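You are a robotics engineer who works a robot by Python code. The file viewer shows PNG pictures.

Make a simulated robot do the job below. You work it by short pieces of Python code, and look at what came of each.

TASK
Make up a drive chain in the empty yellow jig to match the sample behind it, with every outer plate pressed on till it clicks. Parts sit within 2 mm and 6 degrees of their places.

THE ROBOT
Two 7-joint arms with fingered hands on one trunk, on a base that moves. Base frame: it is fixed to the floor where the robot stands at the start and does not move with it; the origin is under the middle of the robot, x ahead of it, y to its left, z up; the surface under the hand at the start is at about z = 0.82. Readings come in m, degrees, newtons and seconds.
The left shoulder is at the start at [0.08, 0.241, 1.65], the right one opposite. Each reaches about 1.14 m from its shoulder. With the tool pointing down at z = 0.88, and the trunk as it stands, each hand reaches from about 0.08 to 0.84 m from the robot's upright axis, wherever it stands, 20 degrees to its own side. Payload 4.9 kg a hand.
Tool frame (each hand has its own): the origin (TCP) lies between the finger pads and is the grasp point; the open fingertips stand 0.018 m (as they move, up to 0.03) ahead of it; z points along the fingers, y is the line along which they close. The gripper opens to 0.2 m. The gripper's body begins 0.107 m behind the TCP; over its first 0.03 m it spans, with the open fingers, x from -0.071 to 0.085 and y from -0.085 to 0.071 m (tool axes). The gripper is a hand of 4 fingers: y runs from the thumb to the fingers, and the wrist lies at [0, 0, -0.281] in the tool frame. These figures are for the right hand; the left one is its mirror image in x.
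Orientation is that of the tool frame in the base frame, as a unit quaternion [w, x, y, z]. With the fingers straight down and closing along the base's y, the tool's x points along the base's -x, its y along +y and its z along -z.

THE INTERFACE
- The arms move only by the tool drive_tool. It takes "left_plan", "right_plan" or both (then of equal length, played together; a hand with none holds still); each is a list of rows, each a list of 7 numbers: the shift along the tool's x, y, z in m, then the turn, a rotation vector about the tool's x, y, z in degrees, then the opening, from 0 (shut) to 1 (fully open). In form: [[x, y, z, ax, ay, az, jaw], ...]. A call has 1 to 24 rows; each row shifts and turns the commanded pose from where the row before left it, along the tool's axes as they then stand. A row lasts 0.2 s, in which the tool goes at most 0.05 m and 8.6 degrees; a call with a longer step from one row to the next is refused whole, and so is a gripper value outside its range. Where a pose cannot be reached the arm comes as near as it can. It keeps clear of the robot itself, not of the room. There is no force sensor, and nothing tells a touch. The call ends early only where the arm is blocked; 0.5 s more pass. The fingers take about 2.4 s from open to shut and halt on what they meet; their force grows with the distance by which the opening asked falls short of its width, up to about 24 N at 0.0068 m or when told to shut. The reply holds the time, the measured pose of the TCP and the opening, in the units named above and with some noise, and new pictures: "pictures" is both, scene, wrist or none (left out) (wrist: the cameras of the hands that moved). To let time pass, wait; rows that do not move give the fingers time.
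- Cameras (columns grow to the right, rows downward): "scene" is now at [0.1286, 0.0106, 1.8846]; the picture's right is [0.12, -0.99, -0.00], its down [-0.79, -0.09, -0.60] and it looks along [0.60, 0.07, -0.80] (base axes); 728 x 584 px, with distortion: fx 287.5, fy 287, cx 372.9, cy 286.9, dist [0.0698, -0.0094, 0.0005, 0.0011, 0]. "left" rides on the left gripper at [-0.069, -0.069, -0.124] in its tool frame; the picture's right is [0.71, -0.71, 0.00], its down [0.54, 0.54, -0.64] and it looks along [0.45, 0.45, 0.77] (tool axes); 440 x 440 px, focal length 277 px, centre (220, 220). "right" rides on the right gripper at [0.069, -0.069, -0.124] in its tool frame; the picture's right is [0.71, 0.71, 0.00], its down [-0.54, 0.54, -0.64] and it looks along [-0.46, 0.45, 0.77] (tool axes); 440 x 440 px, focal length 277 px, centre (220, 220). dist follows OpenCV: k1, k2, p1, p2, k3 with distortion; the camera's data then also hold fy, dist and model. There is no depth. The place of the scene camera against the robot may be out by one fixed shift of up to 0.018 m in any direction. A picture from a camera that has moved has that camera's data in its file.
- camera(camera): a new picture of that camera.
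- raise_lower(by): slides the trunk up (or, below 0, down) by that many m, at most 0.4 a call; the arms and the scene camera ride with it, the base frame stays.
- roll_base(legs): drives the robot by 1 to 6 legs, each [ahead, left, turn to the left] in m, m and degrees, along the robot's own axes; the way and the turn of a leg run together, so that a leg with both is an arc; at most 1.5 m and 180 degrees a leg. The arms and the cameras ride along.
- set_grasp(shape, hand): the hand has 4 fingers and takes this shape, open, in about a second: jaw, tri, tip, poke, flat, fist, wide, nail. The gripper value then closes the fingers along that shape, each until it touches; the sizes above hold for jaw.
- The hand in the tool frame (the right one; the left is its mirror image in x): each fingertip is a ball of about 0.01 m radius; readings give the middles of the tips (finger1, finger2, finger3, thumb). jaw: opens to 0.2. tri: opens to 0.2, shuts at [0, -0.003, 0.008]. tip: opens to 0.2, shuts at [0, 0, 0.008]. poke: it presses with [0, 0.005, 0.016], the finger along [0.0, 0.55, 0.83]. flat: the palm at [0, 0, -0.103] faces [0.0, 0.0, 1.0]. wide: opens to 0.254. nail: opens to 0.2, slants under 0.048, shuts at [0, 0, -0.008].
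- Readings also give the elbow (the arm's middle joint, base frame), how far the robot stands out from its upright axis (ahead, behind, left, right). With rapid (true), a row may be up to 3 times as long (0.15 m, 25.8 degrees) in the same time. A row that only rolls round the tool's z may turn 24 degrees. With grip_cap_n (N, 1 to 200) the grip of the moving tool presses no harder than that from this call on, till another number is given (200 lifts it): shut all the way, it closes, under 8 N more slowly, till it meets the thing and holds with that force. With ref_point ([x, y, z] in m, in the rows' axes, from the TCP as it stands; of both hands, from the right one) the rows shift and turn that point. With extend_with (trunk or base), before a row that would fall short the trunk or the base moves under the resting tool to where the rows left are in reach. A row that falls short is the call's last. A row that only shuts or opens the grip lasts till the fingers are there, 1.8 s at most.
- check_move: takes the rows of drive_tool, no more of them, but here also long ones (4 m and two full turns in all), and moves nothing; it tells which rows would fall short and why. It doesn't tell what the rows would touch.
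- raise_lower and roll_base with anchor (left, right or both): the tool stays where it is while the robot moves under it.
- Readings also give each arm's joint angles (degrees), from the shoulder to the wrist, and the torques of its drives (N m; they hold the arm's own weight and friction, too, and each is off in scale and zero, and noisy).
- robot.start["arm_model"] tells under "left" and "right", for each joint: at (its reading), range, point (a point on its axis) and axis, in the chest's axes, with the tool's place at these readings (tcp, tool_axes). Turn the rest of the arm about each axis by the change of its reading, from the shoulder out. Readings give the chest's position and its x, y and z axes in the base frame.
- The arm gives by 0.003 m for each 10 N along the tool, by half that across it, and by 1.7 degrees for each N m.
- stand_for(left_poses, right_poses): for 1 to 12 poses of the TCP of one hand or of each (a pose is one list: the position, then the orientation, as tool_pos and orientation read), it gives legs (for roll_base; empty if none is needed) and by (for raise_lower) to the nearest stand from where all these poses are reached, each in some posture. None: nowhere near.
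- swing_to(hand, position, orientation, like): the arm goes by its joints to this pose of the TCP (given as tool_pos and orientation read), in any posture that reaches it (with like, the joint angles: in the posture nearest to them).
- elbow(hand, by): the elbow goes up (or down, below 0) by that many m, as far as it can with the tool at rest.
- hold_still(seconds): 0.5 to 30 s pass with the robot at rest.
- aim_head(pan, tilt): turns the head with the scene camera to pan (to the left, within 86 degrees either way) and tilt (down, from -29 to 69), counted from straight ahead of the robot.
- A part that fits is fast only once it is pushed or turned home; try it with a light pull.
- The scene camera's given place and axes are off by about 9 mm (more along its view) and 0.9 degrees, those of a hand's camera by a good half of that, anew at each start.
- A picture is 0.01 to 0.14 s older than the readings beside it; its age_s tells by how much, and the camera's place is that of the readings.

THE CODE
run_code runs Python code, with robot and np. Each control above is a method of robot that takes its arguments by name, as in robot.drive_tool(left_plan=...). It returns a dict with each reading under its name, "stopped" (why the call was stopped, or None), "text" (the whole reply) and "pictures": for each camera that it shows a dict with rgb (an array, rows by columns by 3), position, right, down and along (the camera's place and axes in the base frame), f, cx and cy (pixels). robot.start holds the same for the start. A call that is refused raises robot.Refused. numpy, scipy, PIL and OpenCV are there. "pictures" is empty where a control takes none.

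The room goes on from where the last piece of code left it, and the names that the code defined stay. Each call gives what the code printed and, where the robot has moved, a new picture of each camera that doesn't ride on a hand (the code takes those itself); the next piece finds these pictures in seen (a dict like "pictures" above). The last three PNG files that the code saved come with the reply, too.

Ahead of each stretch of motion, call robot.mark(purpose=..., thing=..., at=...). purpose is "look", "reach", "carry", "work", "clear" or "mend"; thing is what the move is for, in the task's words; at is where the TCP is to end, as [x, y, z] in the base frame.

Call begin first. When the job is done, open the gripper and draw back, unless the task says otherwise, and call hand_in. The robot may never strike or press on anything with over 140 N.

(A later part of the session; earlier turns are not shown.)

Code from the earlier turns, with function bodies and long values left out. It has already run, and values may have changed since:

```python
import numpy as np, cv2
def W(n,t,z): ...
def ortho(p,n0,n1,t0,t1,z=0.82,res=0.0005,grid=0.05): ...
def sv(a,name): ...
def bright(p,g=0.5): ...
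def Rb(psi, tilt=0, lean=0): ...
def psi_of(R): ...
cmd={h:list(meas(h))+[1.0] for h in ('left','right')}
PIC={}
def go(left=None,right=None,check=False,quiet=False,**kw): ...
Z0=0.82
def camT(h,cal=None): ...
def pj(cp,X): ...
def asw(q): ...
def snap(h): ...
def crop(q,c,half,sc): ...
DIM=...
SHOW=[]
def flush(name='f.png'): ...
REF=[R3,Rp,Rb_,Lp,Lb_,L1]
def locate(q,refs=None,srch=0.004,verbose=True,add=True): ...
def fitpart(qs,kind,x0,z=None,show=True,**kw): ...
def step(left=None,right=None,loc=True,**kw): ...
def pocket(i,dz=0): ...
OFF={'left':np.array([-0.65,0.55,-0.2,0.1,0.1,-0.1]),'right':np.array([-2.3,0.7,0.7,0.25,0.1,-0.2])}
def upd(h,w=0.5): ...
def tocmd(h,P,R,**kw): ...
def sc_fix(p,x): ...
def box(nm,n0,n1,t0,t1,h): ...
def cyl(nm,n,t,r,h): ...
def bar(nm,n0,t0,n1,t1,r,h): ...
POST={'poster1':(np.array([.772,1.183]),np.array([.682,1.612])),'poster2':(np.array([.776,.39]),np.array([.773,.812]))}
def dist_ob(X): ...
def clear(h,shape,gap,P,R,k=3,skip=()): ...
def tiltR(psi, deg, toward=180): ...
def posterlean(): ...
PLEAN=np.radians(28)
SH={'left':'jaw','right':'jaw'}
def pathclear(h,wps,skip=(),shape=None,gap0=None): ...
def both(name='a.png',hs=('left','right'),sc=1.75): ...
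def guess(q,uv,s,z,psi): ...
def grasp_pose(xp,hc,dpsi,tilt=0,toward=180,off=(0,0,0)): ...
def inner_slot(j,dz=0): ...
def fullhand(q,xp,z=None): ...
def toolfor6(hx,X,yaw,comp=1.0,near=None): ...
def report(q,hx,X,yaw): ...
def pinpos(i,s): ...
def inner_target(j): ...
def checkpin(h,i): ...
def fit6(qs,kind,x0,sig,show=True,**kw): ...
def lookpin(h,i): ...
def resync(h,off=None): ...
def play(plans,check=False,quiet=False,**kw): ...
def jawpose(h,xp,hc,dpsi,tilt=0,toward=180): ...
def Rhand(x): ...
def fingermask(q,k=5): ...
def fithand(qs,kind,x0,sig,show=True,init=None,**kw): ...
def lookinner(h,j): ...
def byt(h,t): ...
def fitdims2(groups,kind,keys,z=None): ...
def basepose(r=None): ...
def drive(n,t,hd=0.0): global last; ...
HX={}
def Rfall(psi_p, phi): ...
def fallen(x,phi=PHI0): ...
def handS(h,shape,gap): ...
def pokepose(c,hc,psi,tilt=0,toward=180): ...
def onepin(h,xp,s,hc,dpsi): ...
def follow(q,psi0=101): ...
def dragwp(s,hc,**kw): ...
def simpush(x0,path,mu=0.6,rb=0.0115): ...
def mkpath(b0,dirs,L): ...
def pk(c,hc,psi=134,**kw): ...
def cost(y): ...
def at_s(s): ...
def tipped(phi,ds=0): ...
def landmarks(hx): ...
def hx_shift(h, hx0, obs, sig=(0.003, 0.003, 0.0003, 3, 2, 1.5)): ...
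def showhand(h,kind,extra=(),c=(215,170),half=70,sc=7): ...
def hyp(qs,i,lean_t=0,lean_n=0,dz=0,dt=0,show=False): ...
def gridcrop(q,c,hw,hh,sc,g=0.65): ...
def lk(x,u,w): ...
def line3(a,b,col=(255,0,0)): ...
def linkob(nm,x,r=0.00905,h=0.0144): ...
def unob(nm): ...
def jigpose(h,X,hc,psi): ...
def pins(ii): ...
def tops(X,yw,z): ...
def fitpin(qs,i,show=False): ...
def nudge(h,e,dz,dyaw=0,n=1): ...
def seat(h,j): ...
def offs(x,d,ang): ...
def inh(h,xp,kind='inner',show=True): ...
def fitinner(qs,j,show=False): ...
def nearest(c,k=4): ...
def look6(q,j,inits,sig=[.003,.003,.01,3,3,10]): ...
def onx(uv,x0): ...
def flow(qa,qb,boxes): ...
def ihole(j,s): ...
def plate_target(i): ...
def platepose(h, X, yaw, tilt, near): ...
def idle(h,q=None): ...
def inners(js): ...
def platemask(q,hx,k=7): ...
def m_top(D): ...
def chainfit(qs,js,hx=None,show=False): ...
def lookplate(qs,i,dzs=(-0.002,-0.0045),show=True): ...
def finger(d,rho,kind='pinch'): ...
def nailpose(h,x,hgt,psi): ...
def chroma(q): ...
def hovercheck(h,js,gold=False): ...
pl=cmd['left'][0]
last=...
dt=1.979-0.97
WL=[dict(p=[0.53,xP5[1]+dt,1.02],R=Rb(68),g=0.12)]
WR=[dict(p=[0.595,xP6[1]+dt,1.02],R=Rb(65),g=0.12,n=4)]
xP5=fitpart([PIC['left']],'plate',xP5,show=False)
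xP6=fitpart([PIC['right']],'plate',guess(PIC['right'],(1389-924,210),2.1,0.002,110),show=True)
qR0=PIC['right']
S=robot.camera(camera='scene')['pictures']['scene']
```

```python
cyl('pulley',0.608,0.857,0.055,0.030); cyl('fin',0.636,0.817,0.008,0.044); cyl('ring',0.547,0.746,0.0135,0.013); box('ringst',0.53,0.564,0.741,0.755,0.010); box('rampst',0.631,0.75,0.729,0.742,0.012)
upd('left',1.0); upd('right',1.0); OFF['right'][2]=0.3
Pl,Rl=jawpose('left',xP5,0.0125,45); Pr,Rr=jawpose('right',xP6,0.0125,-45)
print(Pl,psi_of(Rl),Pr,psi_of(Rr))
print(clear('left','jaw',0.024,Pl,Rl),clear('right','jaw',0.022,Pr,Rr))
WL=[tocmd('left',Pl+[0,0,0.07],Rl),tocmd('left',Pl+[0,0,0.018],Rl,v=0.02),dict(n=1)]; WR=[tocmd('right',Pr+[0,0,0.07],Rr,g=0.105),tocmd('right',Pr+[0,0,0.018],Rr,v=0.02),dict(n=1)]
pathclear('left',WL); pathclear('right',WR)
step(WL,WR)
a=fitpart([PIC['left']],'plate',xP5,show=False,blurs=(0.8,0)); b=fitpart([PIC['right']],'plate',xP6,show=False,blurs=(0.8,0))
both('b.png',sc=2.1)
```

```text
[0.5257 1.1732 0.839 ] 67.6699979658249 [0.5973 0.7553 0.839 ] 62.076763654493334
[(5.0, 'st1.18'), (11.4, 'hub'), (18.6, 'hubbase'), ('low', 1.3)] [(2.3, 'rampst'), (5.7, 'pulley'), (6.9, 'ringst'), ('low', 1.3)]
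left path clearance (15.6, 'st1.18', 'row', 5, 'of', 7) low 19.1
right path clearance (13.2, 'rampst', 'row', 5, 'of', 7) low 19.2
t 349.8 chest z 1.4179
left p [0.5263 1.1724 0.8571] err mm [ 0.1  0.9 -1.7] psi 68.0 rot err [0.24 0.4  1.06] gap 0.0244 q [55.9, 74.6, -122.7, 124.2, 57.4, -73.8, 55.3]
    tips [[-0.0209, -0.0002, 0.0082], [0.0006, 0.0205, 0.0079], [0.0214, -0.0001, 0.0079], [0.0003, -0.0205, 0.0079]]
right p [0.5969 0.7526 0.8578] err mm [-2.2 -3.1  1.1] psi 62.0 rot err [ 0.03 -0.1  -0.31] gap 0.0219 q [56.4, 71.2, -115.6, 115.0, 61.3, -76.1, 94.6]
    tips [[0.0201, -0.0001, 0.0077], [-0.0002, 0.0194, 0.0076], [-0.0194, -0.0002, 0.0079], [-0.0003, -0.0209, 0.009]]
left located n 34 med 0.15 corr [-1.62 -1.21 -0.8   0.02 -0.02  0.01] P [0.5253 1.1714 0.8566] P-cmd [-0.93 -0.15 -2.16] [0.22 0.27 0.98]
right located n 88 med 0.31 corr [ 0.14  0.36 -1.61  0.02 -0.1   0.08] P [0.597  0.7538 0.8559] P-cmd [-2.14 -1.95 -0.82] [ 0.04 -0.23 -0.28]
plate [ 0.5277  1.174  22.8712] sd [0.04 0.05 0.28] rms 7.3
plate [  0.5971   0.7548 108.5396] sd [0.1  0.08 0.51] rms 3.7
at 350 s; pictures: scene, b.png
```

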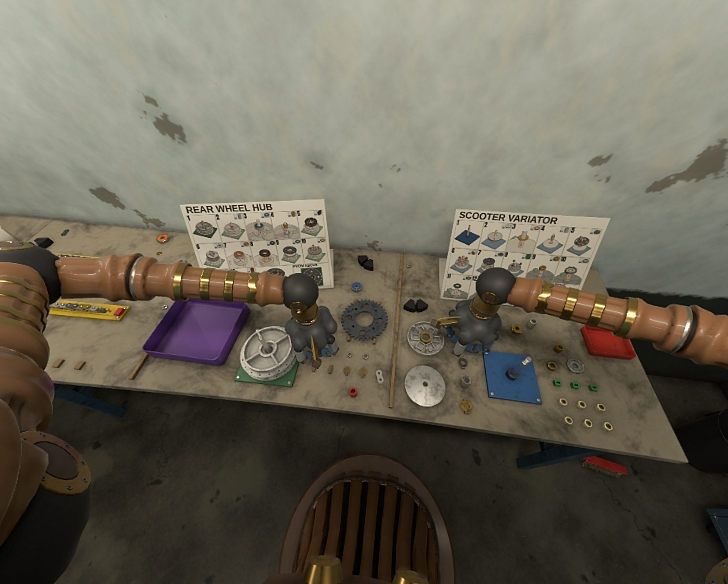

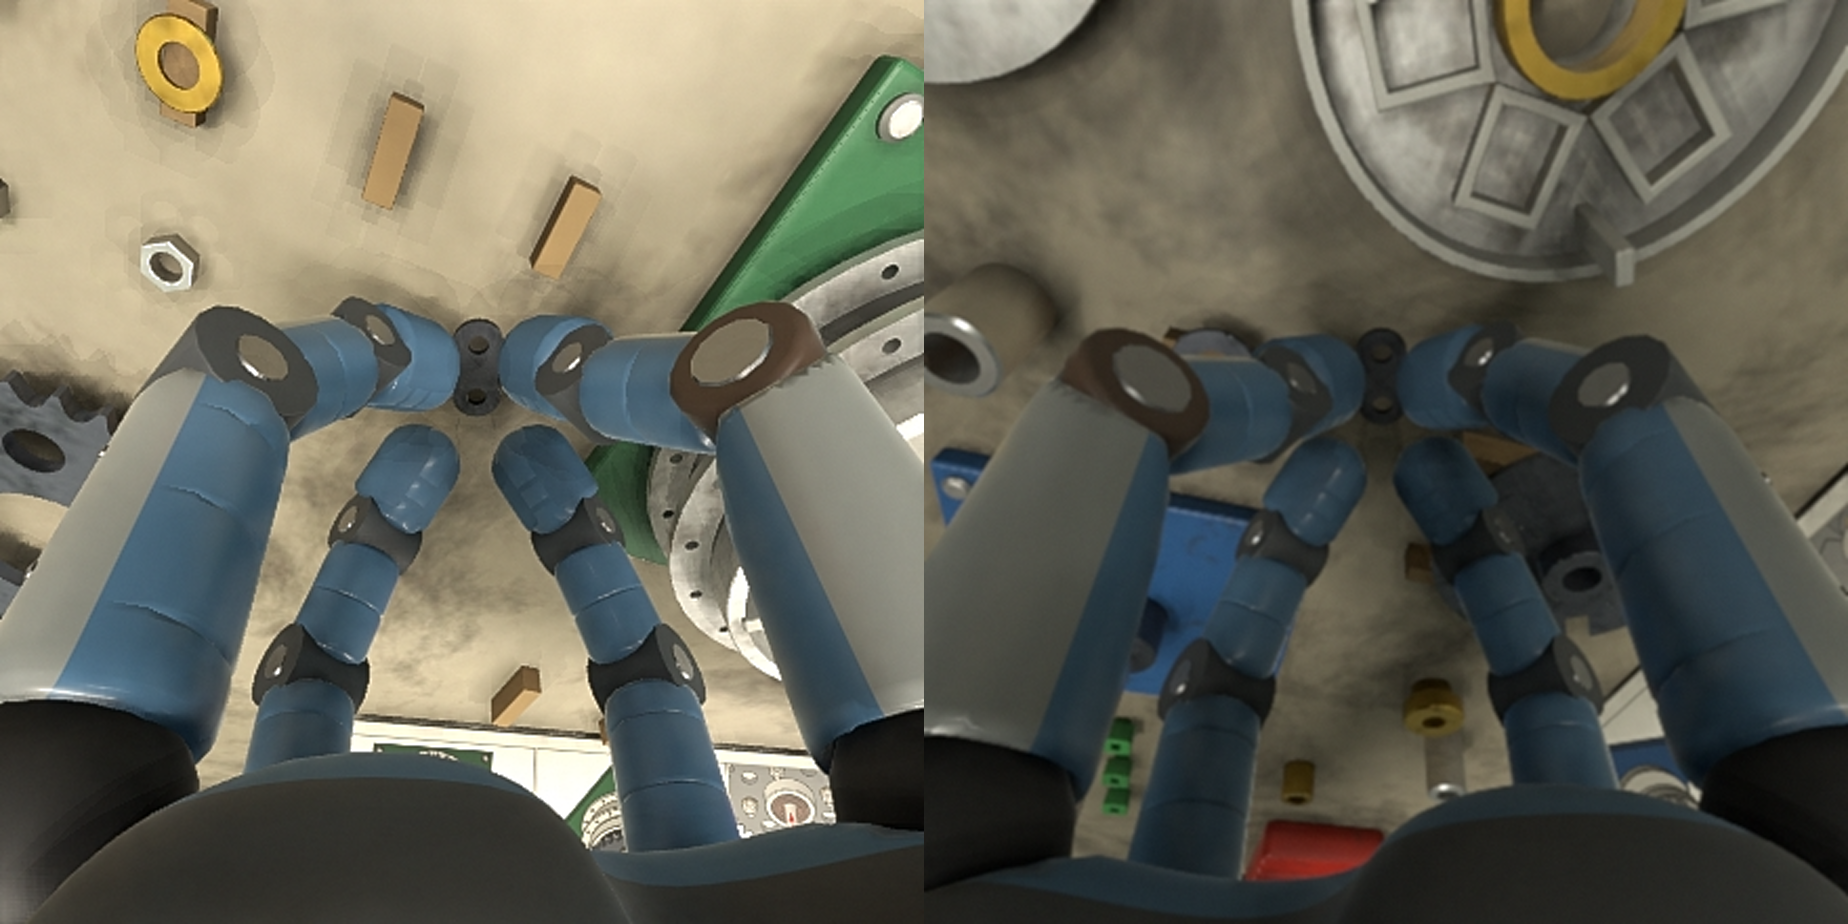

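```python
xP5=a; xP6=np.r_[b[:2],108.0]; upd('left',1.0); upd('right',1.0)
Pl,Rl=jawpose('left',xP5,0.0120,45); Pr,Rr=jawpose('right',xP6,0.0115,-45)
step([tocmd('left',Pl+[0,0,0.006],Rl,n=2),tocmd('left',Pl,Rl,n=3),dict(n=1)],[tocmd('right',Pr+[0,0,0.006],Rr,n=2),tocmd('right',Pr,Rr,n=3),dict(n=1)])
print((PIC['left']['P']-Pl)*1e3+[0,0,12],(PIC['right']['P']-Pr)*1e3+[0,0,11.5],last['left_joint torques'],last['right_joint torques'])
sv(np.hstack([crop(bright(PIC[k],0.6),(222,195),60,8)[0] for k in ('left','right')]),'a.png')
```

```text
t 351.2 chest z 1.4179
left p [0.5274 1.1747 0.8384] err mm [ 0.6  1.4 -2.2] psi 67.6 rot err [0.22 0.27 0.75] gap 0.0245 q [56.1, 73.4, -124.0, 122.3, 56.2, -72.4, 54.0]
    tips [[-0.0209, -0.0002, 0.0082], [0.0006, 0.0205, 0.0079], [0.0214, -0.0001, 0.0079], [0.0003, -0.0205, 0.0079]]
right p [0.5961 0.7539 0.8413] err mm [-3.1 -3.3  2.5] psi 62.8 rot err [-0.12 -0.25 -0.45] gap 0.0219 q [55.9, 70.1, -116.7, 113.4, 60.0, -75.4, 93.7]
    tips [[0.0201, -0.0001, 0.0077], [-0.0002, 0.0194, 0.0076], [-0.0194, -0.0002, 0.0079], [-0.0003, -0.0209, 0.009]]
left located n 54 med 0.21 corr [-2.07 -1.76 -0.49  0.01 -0.05  0.07] P [0.5262 1.1727 0.8387] P-cmd [-0.64 -0.67 -1.94] [0.15 0.27 0.77]
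right located n 83 med 0.24 corr [ 0.66  0.28 -2.   -0.01 -0.05  0.07] P [0.5965 0.7553 0.839 ] P-cmd [-2.63 -1.9   0.25] [-0.09 -0.25 -0.37]
[ 0.2952 -0.5203 12.2275] [-0.4934  0.056  12.5685] [0.37, 23.17, 11.49, 6.29, -0.13, 0.01, 0.04] [0.36, 26.81, 14.74, 5.28, 0.3, 0.11, -0.09]
at 351 s; pictures: scene, a.png
```

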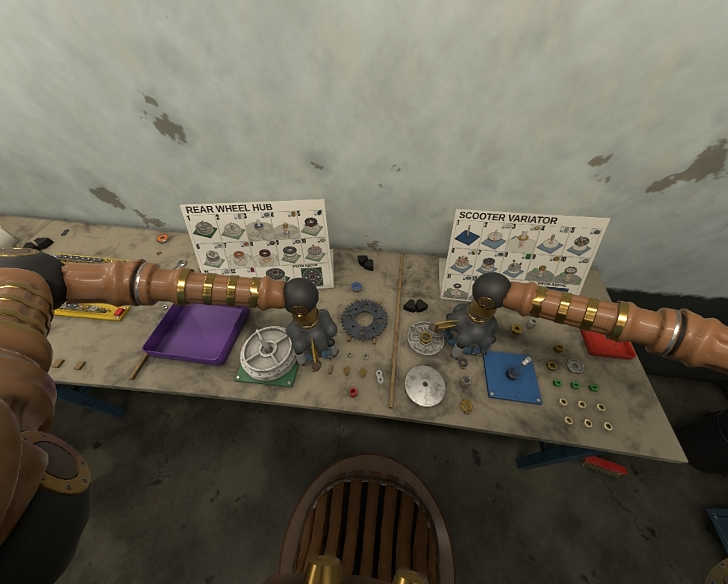

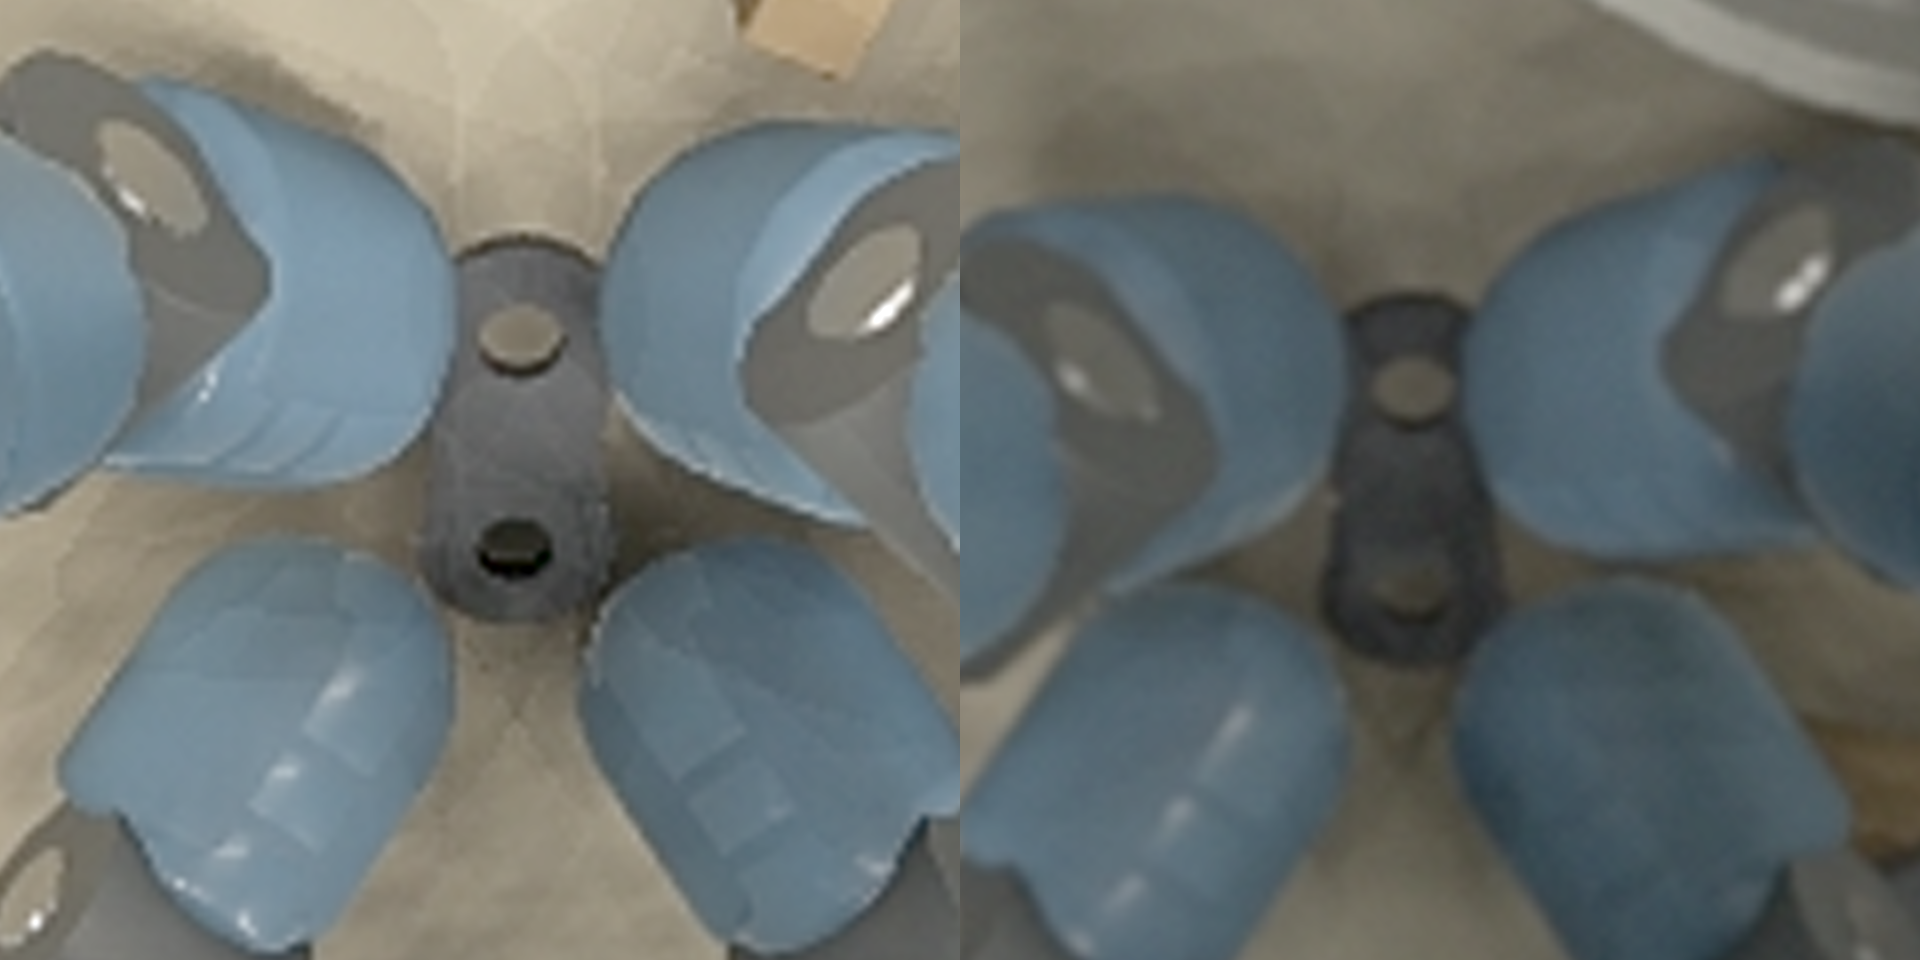

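```python
qa={k:PIC[k] for k in PIC}
step([dict(p=cmd['left'][0]+[-0.0002,0.0004,-0.0013],n=2),dict(n=1)],[dict(p=cmd['right'][0]+[0.0003,0,-0.0006],n=2),dict(n=1)])
print((PIC['left']['P']-Pl)*1e3+[0,0,12],(PIC['right']['P']-Pr)*1e3+[0,0,11.5],last['left_joint torques'],last['right_joint torques'])
okc=(PIC['left']['P'][2]-qa['left']['P'][2]>-0.0009)
if okc:
    qa={k:PIC[k] for k in PIC}
    step([dict(g=0.0),dict(n=1)],[dict(g=0.0),dict(n=1)],grip_cap_n=4)
    print((PIC['left']['P']-Pl)*1e3+[0,0,12],(PIC['right']['P']-Pr)*1e3+[0,0,11.5])
sv(np.hstack([crop(bright(PIC[k],0.6),(222,195),60,8)[0] for k in ('left','right')]),'a.png')
```

```text
t 352.0 chest z 1.4182
left p [0.5272 1.1748 0.8381] err mm [ 0.6  1.1 -1.2] psi 67.5 rot err [0.15 0.18 0.64] gap 0.0246 q [56.2, 73.3, -124.0, 122.3, 56.1, -72.4, 53.9]
    tips [[-0.0209, -0.0002, 0.0082], [0.0006, 0.0205, 0.0079], [0.0214, -0.0001, 0.0079], [0.0003, -0.0205, 0.0079]]
right p [0.5969 0.7555 0.8389] err mm [-2.5 -1.7  0.7] psi 62.8 rot err [-0.12 -0.25 -0.45] gap 0.0225 q [55.8, 70.0, -116.7, 113.2, 59.9, -75.3, 93.6]
    tips [[0.0201, -0.0001, 0.0077], [-0.0002, 0.0194, 0.0076], [-0.0194, -0.0002, 0.0079], [-0.0003, -0.0209, 0.009]]
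left located n 111 med 0.18 corr [-1.98 -1.73 -0.53 -0.01  0.    0.13] P [0.526  1.1728 0.8383] P-cmd [-0.54 -0.97 -1.01] [0.1  0.27 0.77]
right located n 87 med 0.25 corr [ 0.69 -1.27 -1.18 -0.02  0.    0.08] P [0.5971 0.7551 0.8381] P-cmd [-2.38 -2.09 -0.11] [-0.1  -0.25 -0.38]
[ 0.1934 -0.4198 11.8582] [ 0.0596 -0.1312 11.6077] [0.97, 24.42, 10.27, 5.7, -0.09, -0.28, -0.04] [0.29, 25.86, 14.76, 3.73, 0.33, 0.42, -0.1]
t 353.1 chest z 1.4181
left p [0.5278 1.1741 0.84  ] err mm [1.3 0.3 0.7] psi 67.5 rot err [0.15 0.18 0.64] gap 0.0067 q [56.2, 73.4, -123.9, 122.4, 56.2, -72.4, 54.0]
    tips [[-0.0144, 0.0005, 0.009], [0.0, 0.0157, 0.0088], [0.0161, 0.0006, 0.0094], [0.0002, -0.0126, 0.0074]]
right p [0.5973 0.7553 0.8392] err mm [-2.1 -1.8  1. ] psi 62.8 rot err [-0.19 -0.34 -0.45] gap 0.0092 q [55.8, 70.0, -116.7, 113.2, 60.0, -75.4, 93.6]
    tips [[0.0162, 0.0006, 0.0092], [-0.0005, 0.0158, 0.0093], [-0.0157, -0.0007, 0.0086], [-0.0001, -0.0138, 0.0074]]
left located n 122 med 0.23 corr [-2.01 -1.34 -1.05 -0.05 -0.04  0.05] P [0.5259 1.1726 0.8397] P-cmd [-0.65 -1.16  0.32] [0.08 0.12 0.75]
right located n 126 med 0.34 corr [ 0.53 -1.35 -1.3  -0.04  0.03  0.07] P [0.5974 0.7548 0.8383] P-cmd [-2.09 -2.31  0.08] [-0.19 -0.28 -0.39]
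[ 0.0849 -0.6066 13.1797] [ 0.3481 -0.3512 11.7989]
at 353 s; pictures: scene, a.png
```

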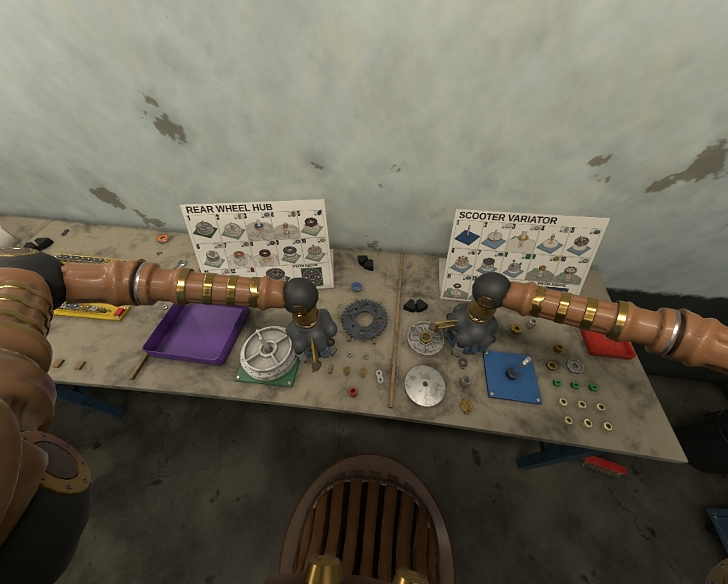

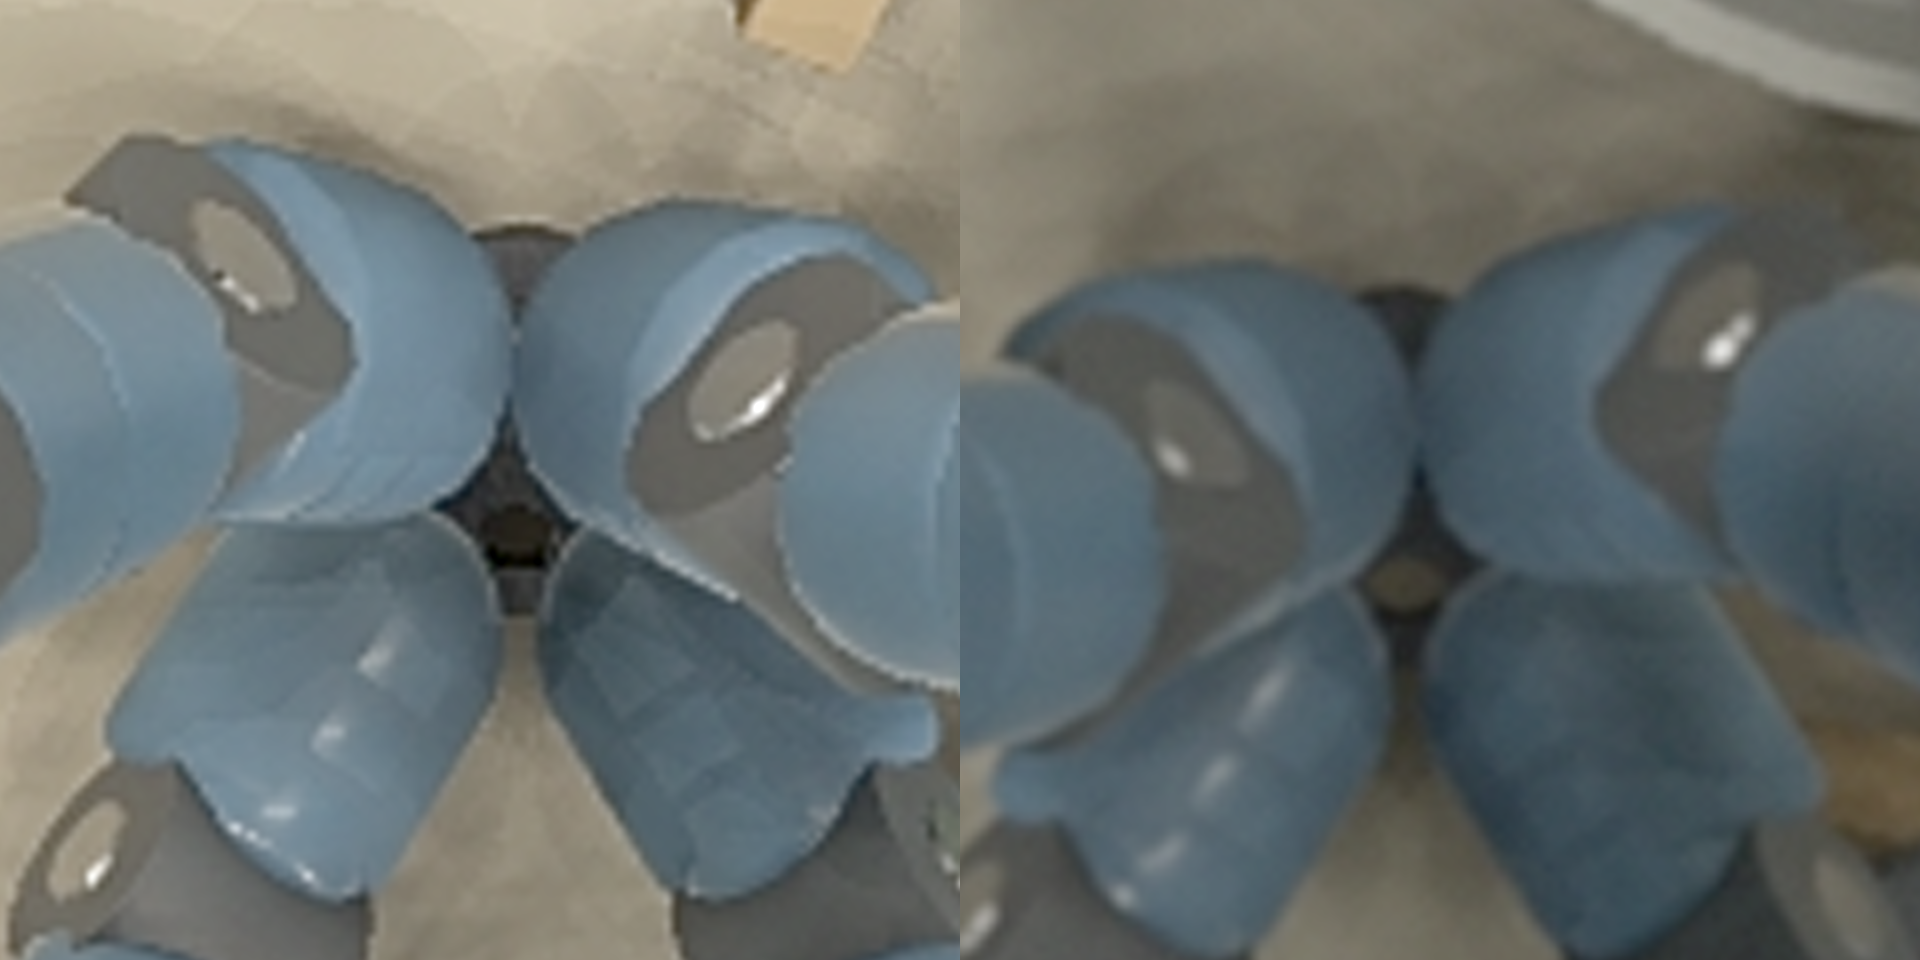

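```python
qb={k:PIC[k] for k in PIC}
robot.mark(purpose='carry',thing='outer plates',at=list(W(*(pocket(4)+[0,0,0.04]))))
step([dict(p=cmd['left'][0]+[0,0,0.012],n=2),dict(n=1)],[dict(p=cmd['right'][0]+[0,0,0.011],n=2),dict(n=1)])
sv(np.hstack([crop(bright(PIC[k],0.6),(222,195),60,8)[0] for k in ('left','right')]),'a.png')
```

```text
t 354.0 chest z 1.4181
left p [0.5269 1.1758 0.8505] err mm [ 0.4  2.  -0.8] psi 67.6 rot err [0.15 0.18 0.75] gap 0.0067 q [56.4, 74.0, -123.2, 123.5, 57.0, -73.1, 54.2]
    tips [[-0.0158, 0.0002, 0.0094], [0.0, 0.0157, 0.0088], [0.0152, -0.0007, 0.0084], [0.0002, -0.0126, 0.0074]]
right p [0.5966 0.7542 0.8519] err mm [-2.9 -3.   2.7] psi 62.8 rot err [-0.12 -0.25 -0.45] gap 0.0091 q [56.1, 70.6, -115.9, 114.3, 60.7, -76.2, 93.8]
    tips [[0.0164, 0.0004, 0.0077], [0.0004, 0.0156, 0.0089], [-0.0157, -0.0007, 0.0086], [-0.0001, -0.0138, 0.0074]]
left located n 172 med 0.24 corr [-1.83 -1.28 -1.18 -0.1  -0.03 -0.03] P [0.5254 1.1734 0.8494] P-cmd [-1.19 -0.41 -1.9 ] [0.04 0.19 0.72]
right located n 186 med 0.43 corr [ 0.19 -0.19 -2.47  0.04 -0.04  0.  ] P [0.5969 0.7553 0.8492] P-cmd [-2.61 -1.88  0.  ] [-0.06 -0.26 -0.46]
at 354 s; pictures: scene, a.png
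```

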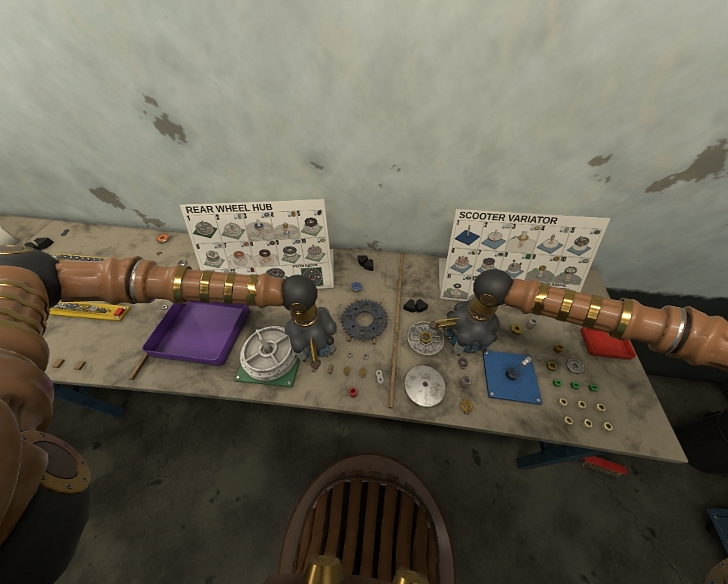

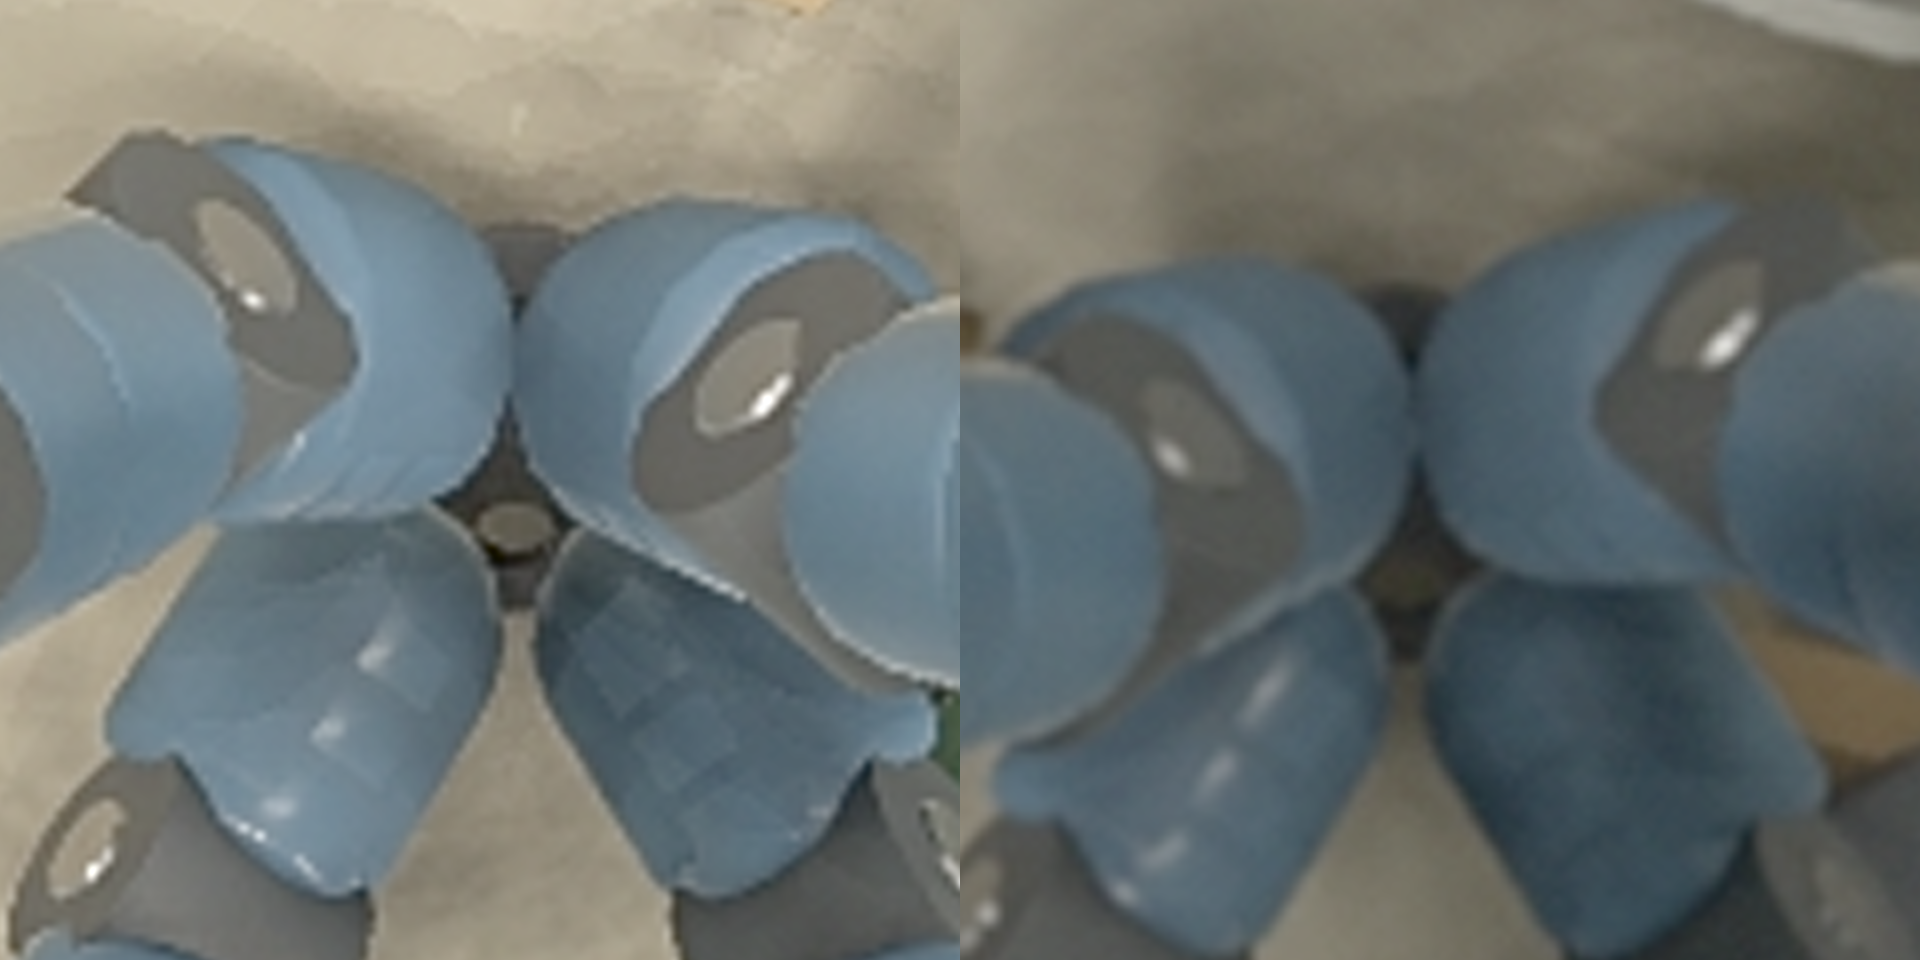

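```python
for k,xp in (('left',xP5),('right',xP6)):
    hx0=fullhand(qb[k],xp); print(k,hx0[:3]*1e3,hx0[3:])
    qs=[snap(k) for _ in range(2)]
    HX[k]=fithand(qs,'plate',hx0,np.array([.001,.001,.0001,1.5,0.2,0.2]),band=2,show=True,blurs=(0.5,0)); del SHOW[-1:]
flush()
pl=cmd['left'][0]; pr=cmd['right'][0]
WL=[dict(p=pl+[0,0,0.03],v=0.015),dict(p=pl+[0,0,0.11],R=Rb(85),v=0.03),dict(p=[0.55,1.13,1.02],R=Rb(135.5))]
WR=[dict(p=pr+[0,0,0.03],v=0.015),dict(p=pr+[0,0,0.11],R=Rb(56),v=0.03),dict(p=[0.57,0.72,1.02],R=Rb(45.5),n=7)]
pathclear('left',WL,gap0=0.01); pathclear('right',WR,gap0=0.01)
step(WL,WR)
sv(np.hstack([crop(bright(PIC[k],0.6),(222,195),60,8)[0] for k in ('left','right')]),'a.png')
```

```text
left [ 1.9606  1.0141 21.1808] [-44.7675   0.186    0.0846]
in hand [ 1.41  0.75 21.19] [-44.4   0.2   0.1] sd [0.15 0.05 0.12 0.86 0.2  0.18] rms 5.8
right [-0.0817 -0.3201 19.7985] [45.1094 -0.0273 -0.2346]
in hand [ 0.27 -0.67 19.81] [46.3 -0.  -0.3] sd [0.16 0.06 0.13 0.77 0.2  0.19] rms 1.7
left path clearance (25.3, 'st1.18', 'row', 0, 'of', 12) low 26.4
right path clearance (21.3, 'pulley', 'row', 0, 'of', 12) low 25.7
t 357.0 chest z 1.4153
left p [0.5509 1.1309 1.0181] err mm [ 0.9  0.9 -1.9] psi 136.2 rot err [-0.08  0.69  0.71] gap 0.0066 q [52.9, 73.3, -98.6, 130.5, 72.2, -94.4, 124.1]
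    tips [[-0.0156, 0.0013, 0.0096], [-0.0011, 0.0144, 0.0083], [0.0155, -0.001, 0.0088], [0.0002, -0.0126, 0.0074]]
right p [0.5692 0.7176 1.0214] err mm [-0.8 -2.4  1.4] psi 45.4 rot err [ 0.01  0.32 -0.14] gap 0.0092 q [64.0, 79.6, -101.1, 129.8, 75.1, -88.3, 112.0]
    tips [[0.0164, 0.0004, 0.0077], [0.0011, 0.0155, 0.0087], [-0.0157, -0.0007, 0.0086], [-0.0001, -0.0138, 0.0074]]
left located n 370 med 0.16 corr [ 0.35 -2.29 -0.16 -0.04  0.02 -0.  ] P [0.5514 1.1291 1.018 ] P-cmd [ 1.37 -0.93 -1.97] [-0.13  0.64  0.63]
right located n 339 med 0.16 corr [-0.46 -0.07 -2.68 -0.04 -0.01  0.  ] P [0.5681 0.719  1.0197] P-cmd [-1.93 -1.   -0.25] [-0.07  0.31 -0.19]
at 357 s; pictures: scene, f.png, a.png
```

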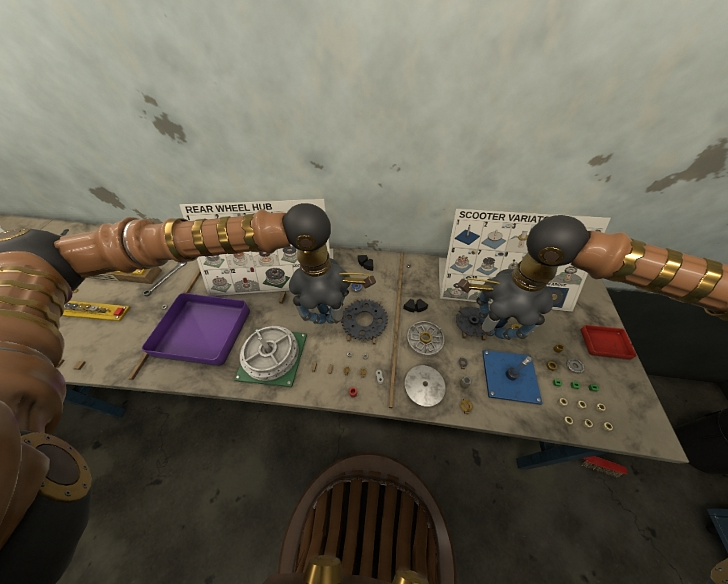

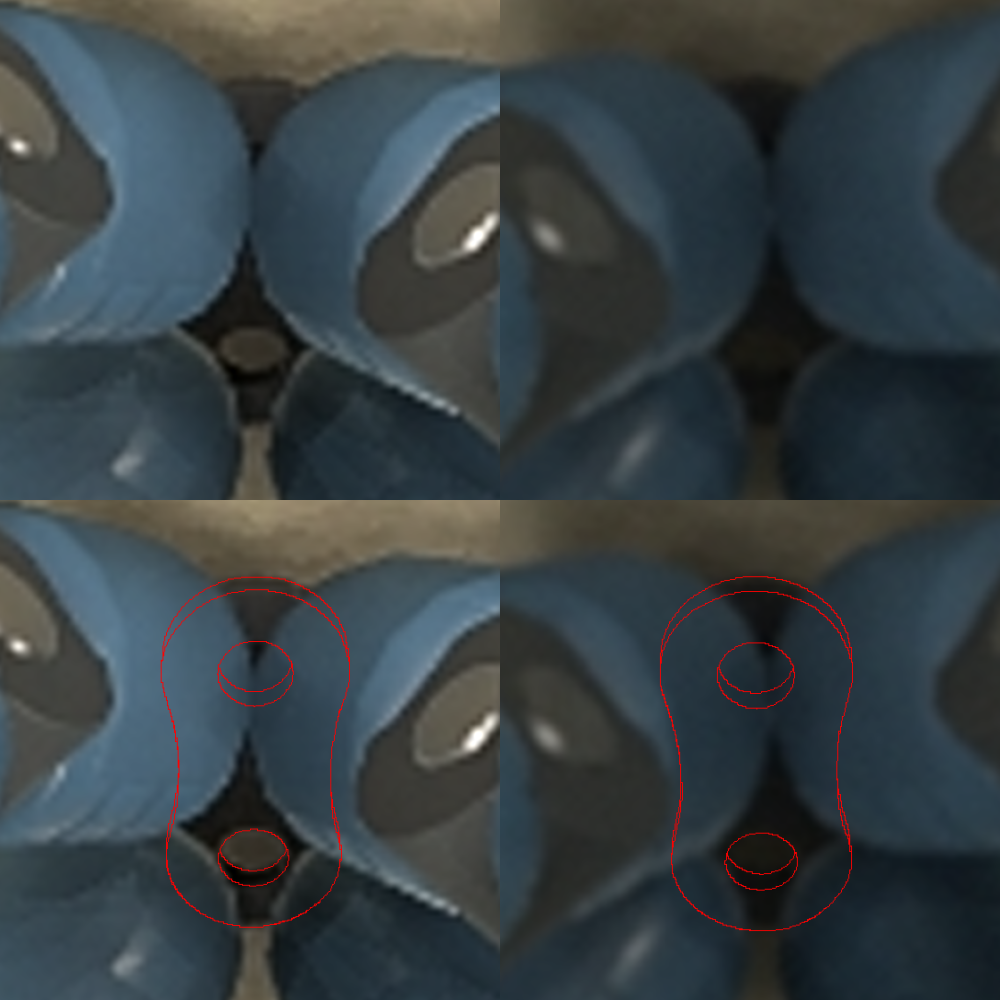

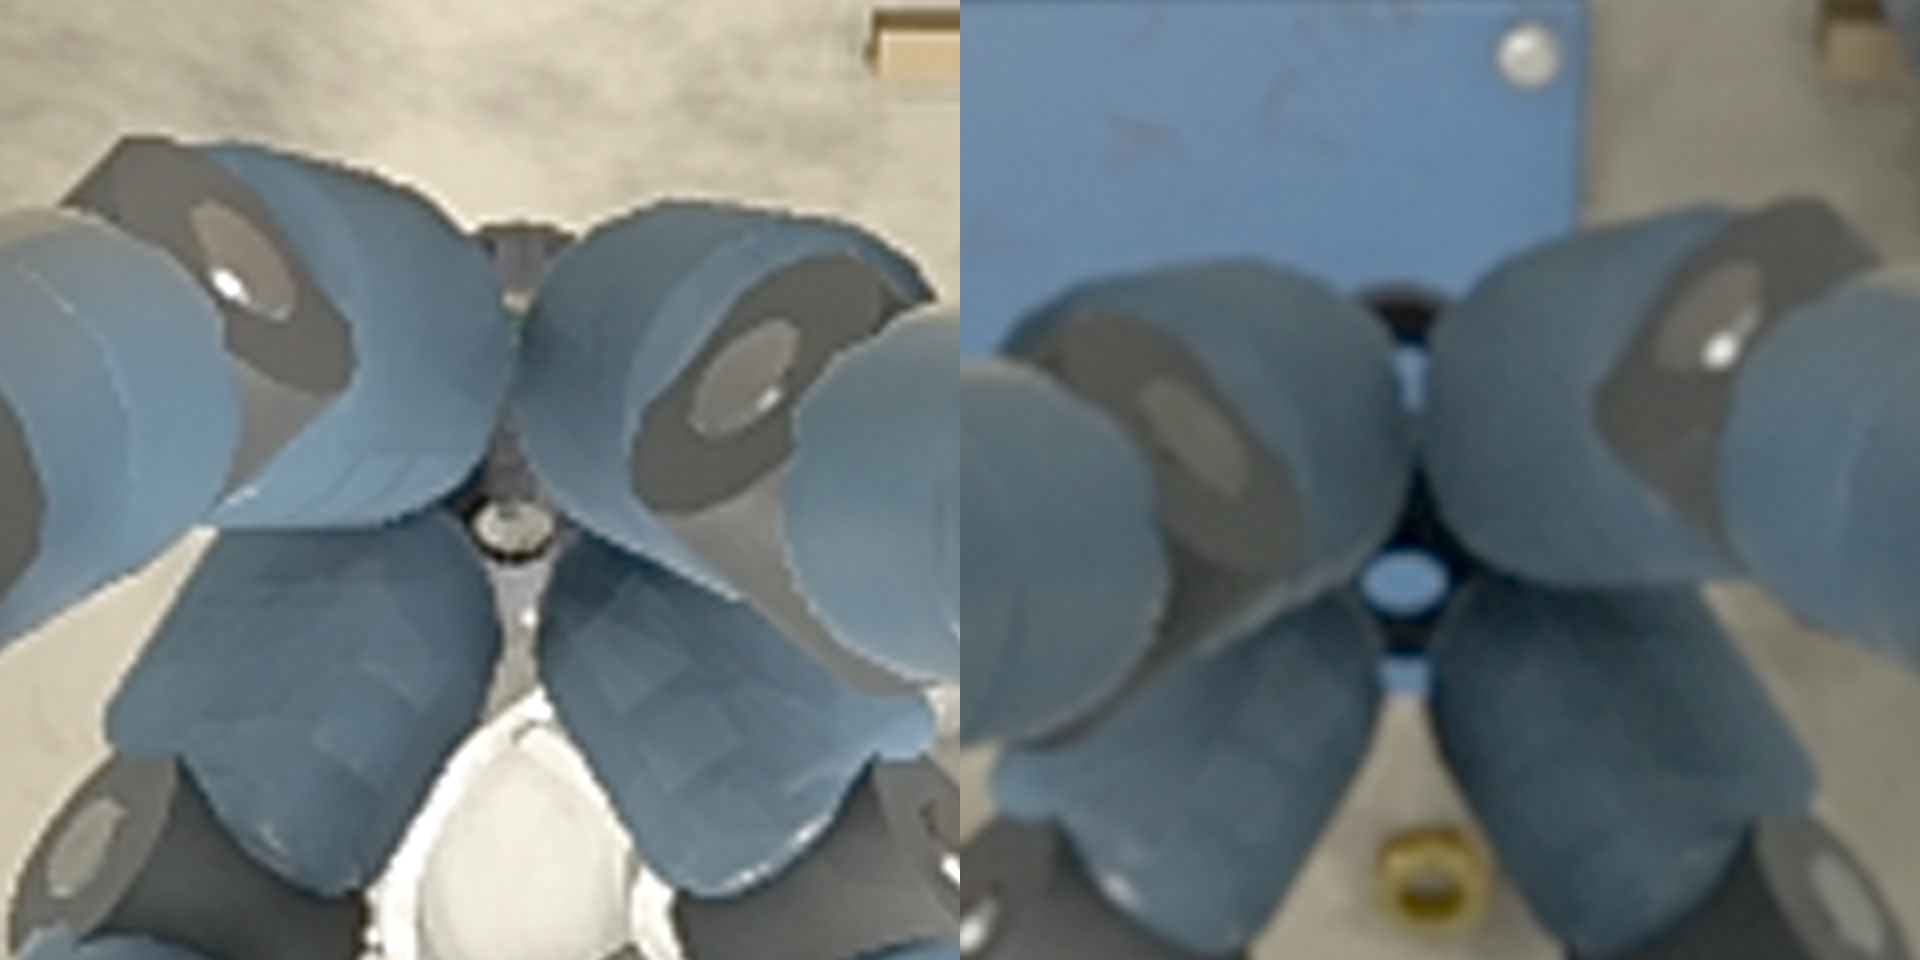

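```python
qI5=PIC['left']; qI5r=PIC['right']
drive(0.055,1.975)
for k in ('left','right'): locate(snap(k),srch=0.008)
def holepx(q,hx):
    cp=camT(q['h']); return [pj(cp,hx[:3]+Rhand(hx)@[s*DIM['p']/2,0,0.001]) for s in (-1,1)]
for k in ('left','right'):
    x=fithand([PIC[k],snap(k)],'plate',HX[k],np.array([.0007,.0007,.0001,1.5,0.2,0.2]),band=2,show=False,blurs=(0.5,0))
sv(np.hstack([crop(bright(PIC[k],0.6),(222,195),60,8)[0] for k in ('left','right')]),'a.png')
h='left'; o=chainfit([PIC['left']],[4,5]);
```

```text
base [0.0554 1.9771 0.    ] 0.1 None t 362.2
left located n 417 med 0.17 corr [-0.65  0.43  0.66 -0.03 -0.07 -0.1 ] P [0.55   2.1412 1.0193] P-cmd [ 0.95  1.01 -0.7 ] [-0.23  0.08  0.58]
right located n 863 med 0.11 corr [-0.24  0.29  0.3   0.07 -0.01  0.04] P [0.5657 1.7283 1.0218] P-cmd [-0.81 -1.7   1.78] [-0.31 -0.21 -0.09]
in hand [ 1.54  0.63 21.22] [-44.1   0.2   0.2] sd [0.06 0.02 0.12 0.37 0.2  0.14] rms 9.4
in hand [ 0.17 -1.07 19.81] [48.7 -0.  -0.3] sd [0.12 0.05 0.13 0.71 0.2  0.19] rms 3.8
Traceback (most recent call last):
  File "code230", line 9, in <module>
    h='left'; o=chainfit([PIC['left']],[4,5]);
                ~~~~~~~~^^^^^^^^^^^^^^^^^^^^^
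  File "code202", line 13, in chainfit
    x,sd,rms=fit(qs,lambda x,i:[(m_inner(DIM),np.array([x[0],x[1],X0[2]]),Rz(x[2]))],x0,[2e-4,2e-4,1],show=show,blurs=(0.6,0),band=2,ex=ex,prior=lambda x:(x-x0)/[.001,.001,2])
             ~~~^^^^^^^^^^^^^^^^^^^^^^^^^^^^^^^^^^^^^^^^^^^^^^^^^^^^^^^^^^^^^^^^^^^^^^^^^^^^^^^^^^^^^^^^^^^^^^^^^^^^^^^^^^^^^^^^^^^^^^^^^^^^^^^^^^^^^^^^^^^^^^^^^^^^^^^^^^^^^^^
  File "code21", line 66, in fit
    sig=np.hypot(SIG[q['h']],bl); lab=raster(cp,items,roi); nl=lab.max()+1
                                      ~~~~~~^^^^^^^^^^^^^^
  File "code33", line 16, in raster
    for qd in np.stack([A,np.roll(A,-1,0),np.roll(B_,-1,0),B_],1): cv2.fillConvexPoly(lab,qd,l,8,4)
                                                                   ~~~~~~~~~~~~~~~~~~^^^^^^^^^^^^^^
cv2.error: OpenCV(4.12.0) :-1: error: (-5:Bad argument) in function 'fillConvexPoly'
> Overload resolution failed:
>  - Layout of the output array img is incompatible with cv::Mat
>  - Expected Ptr<cv::UMat> for argument 'img'
at 362 s; pictures: scene, a.png
```

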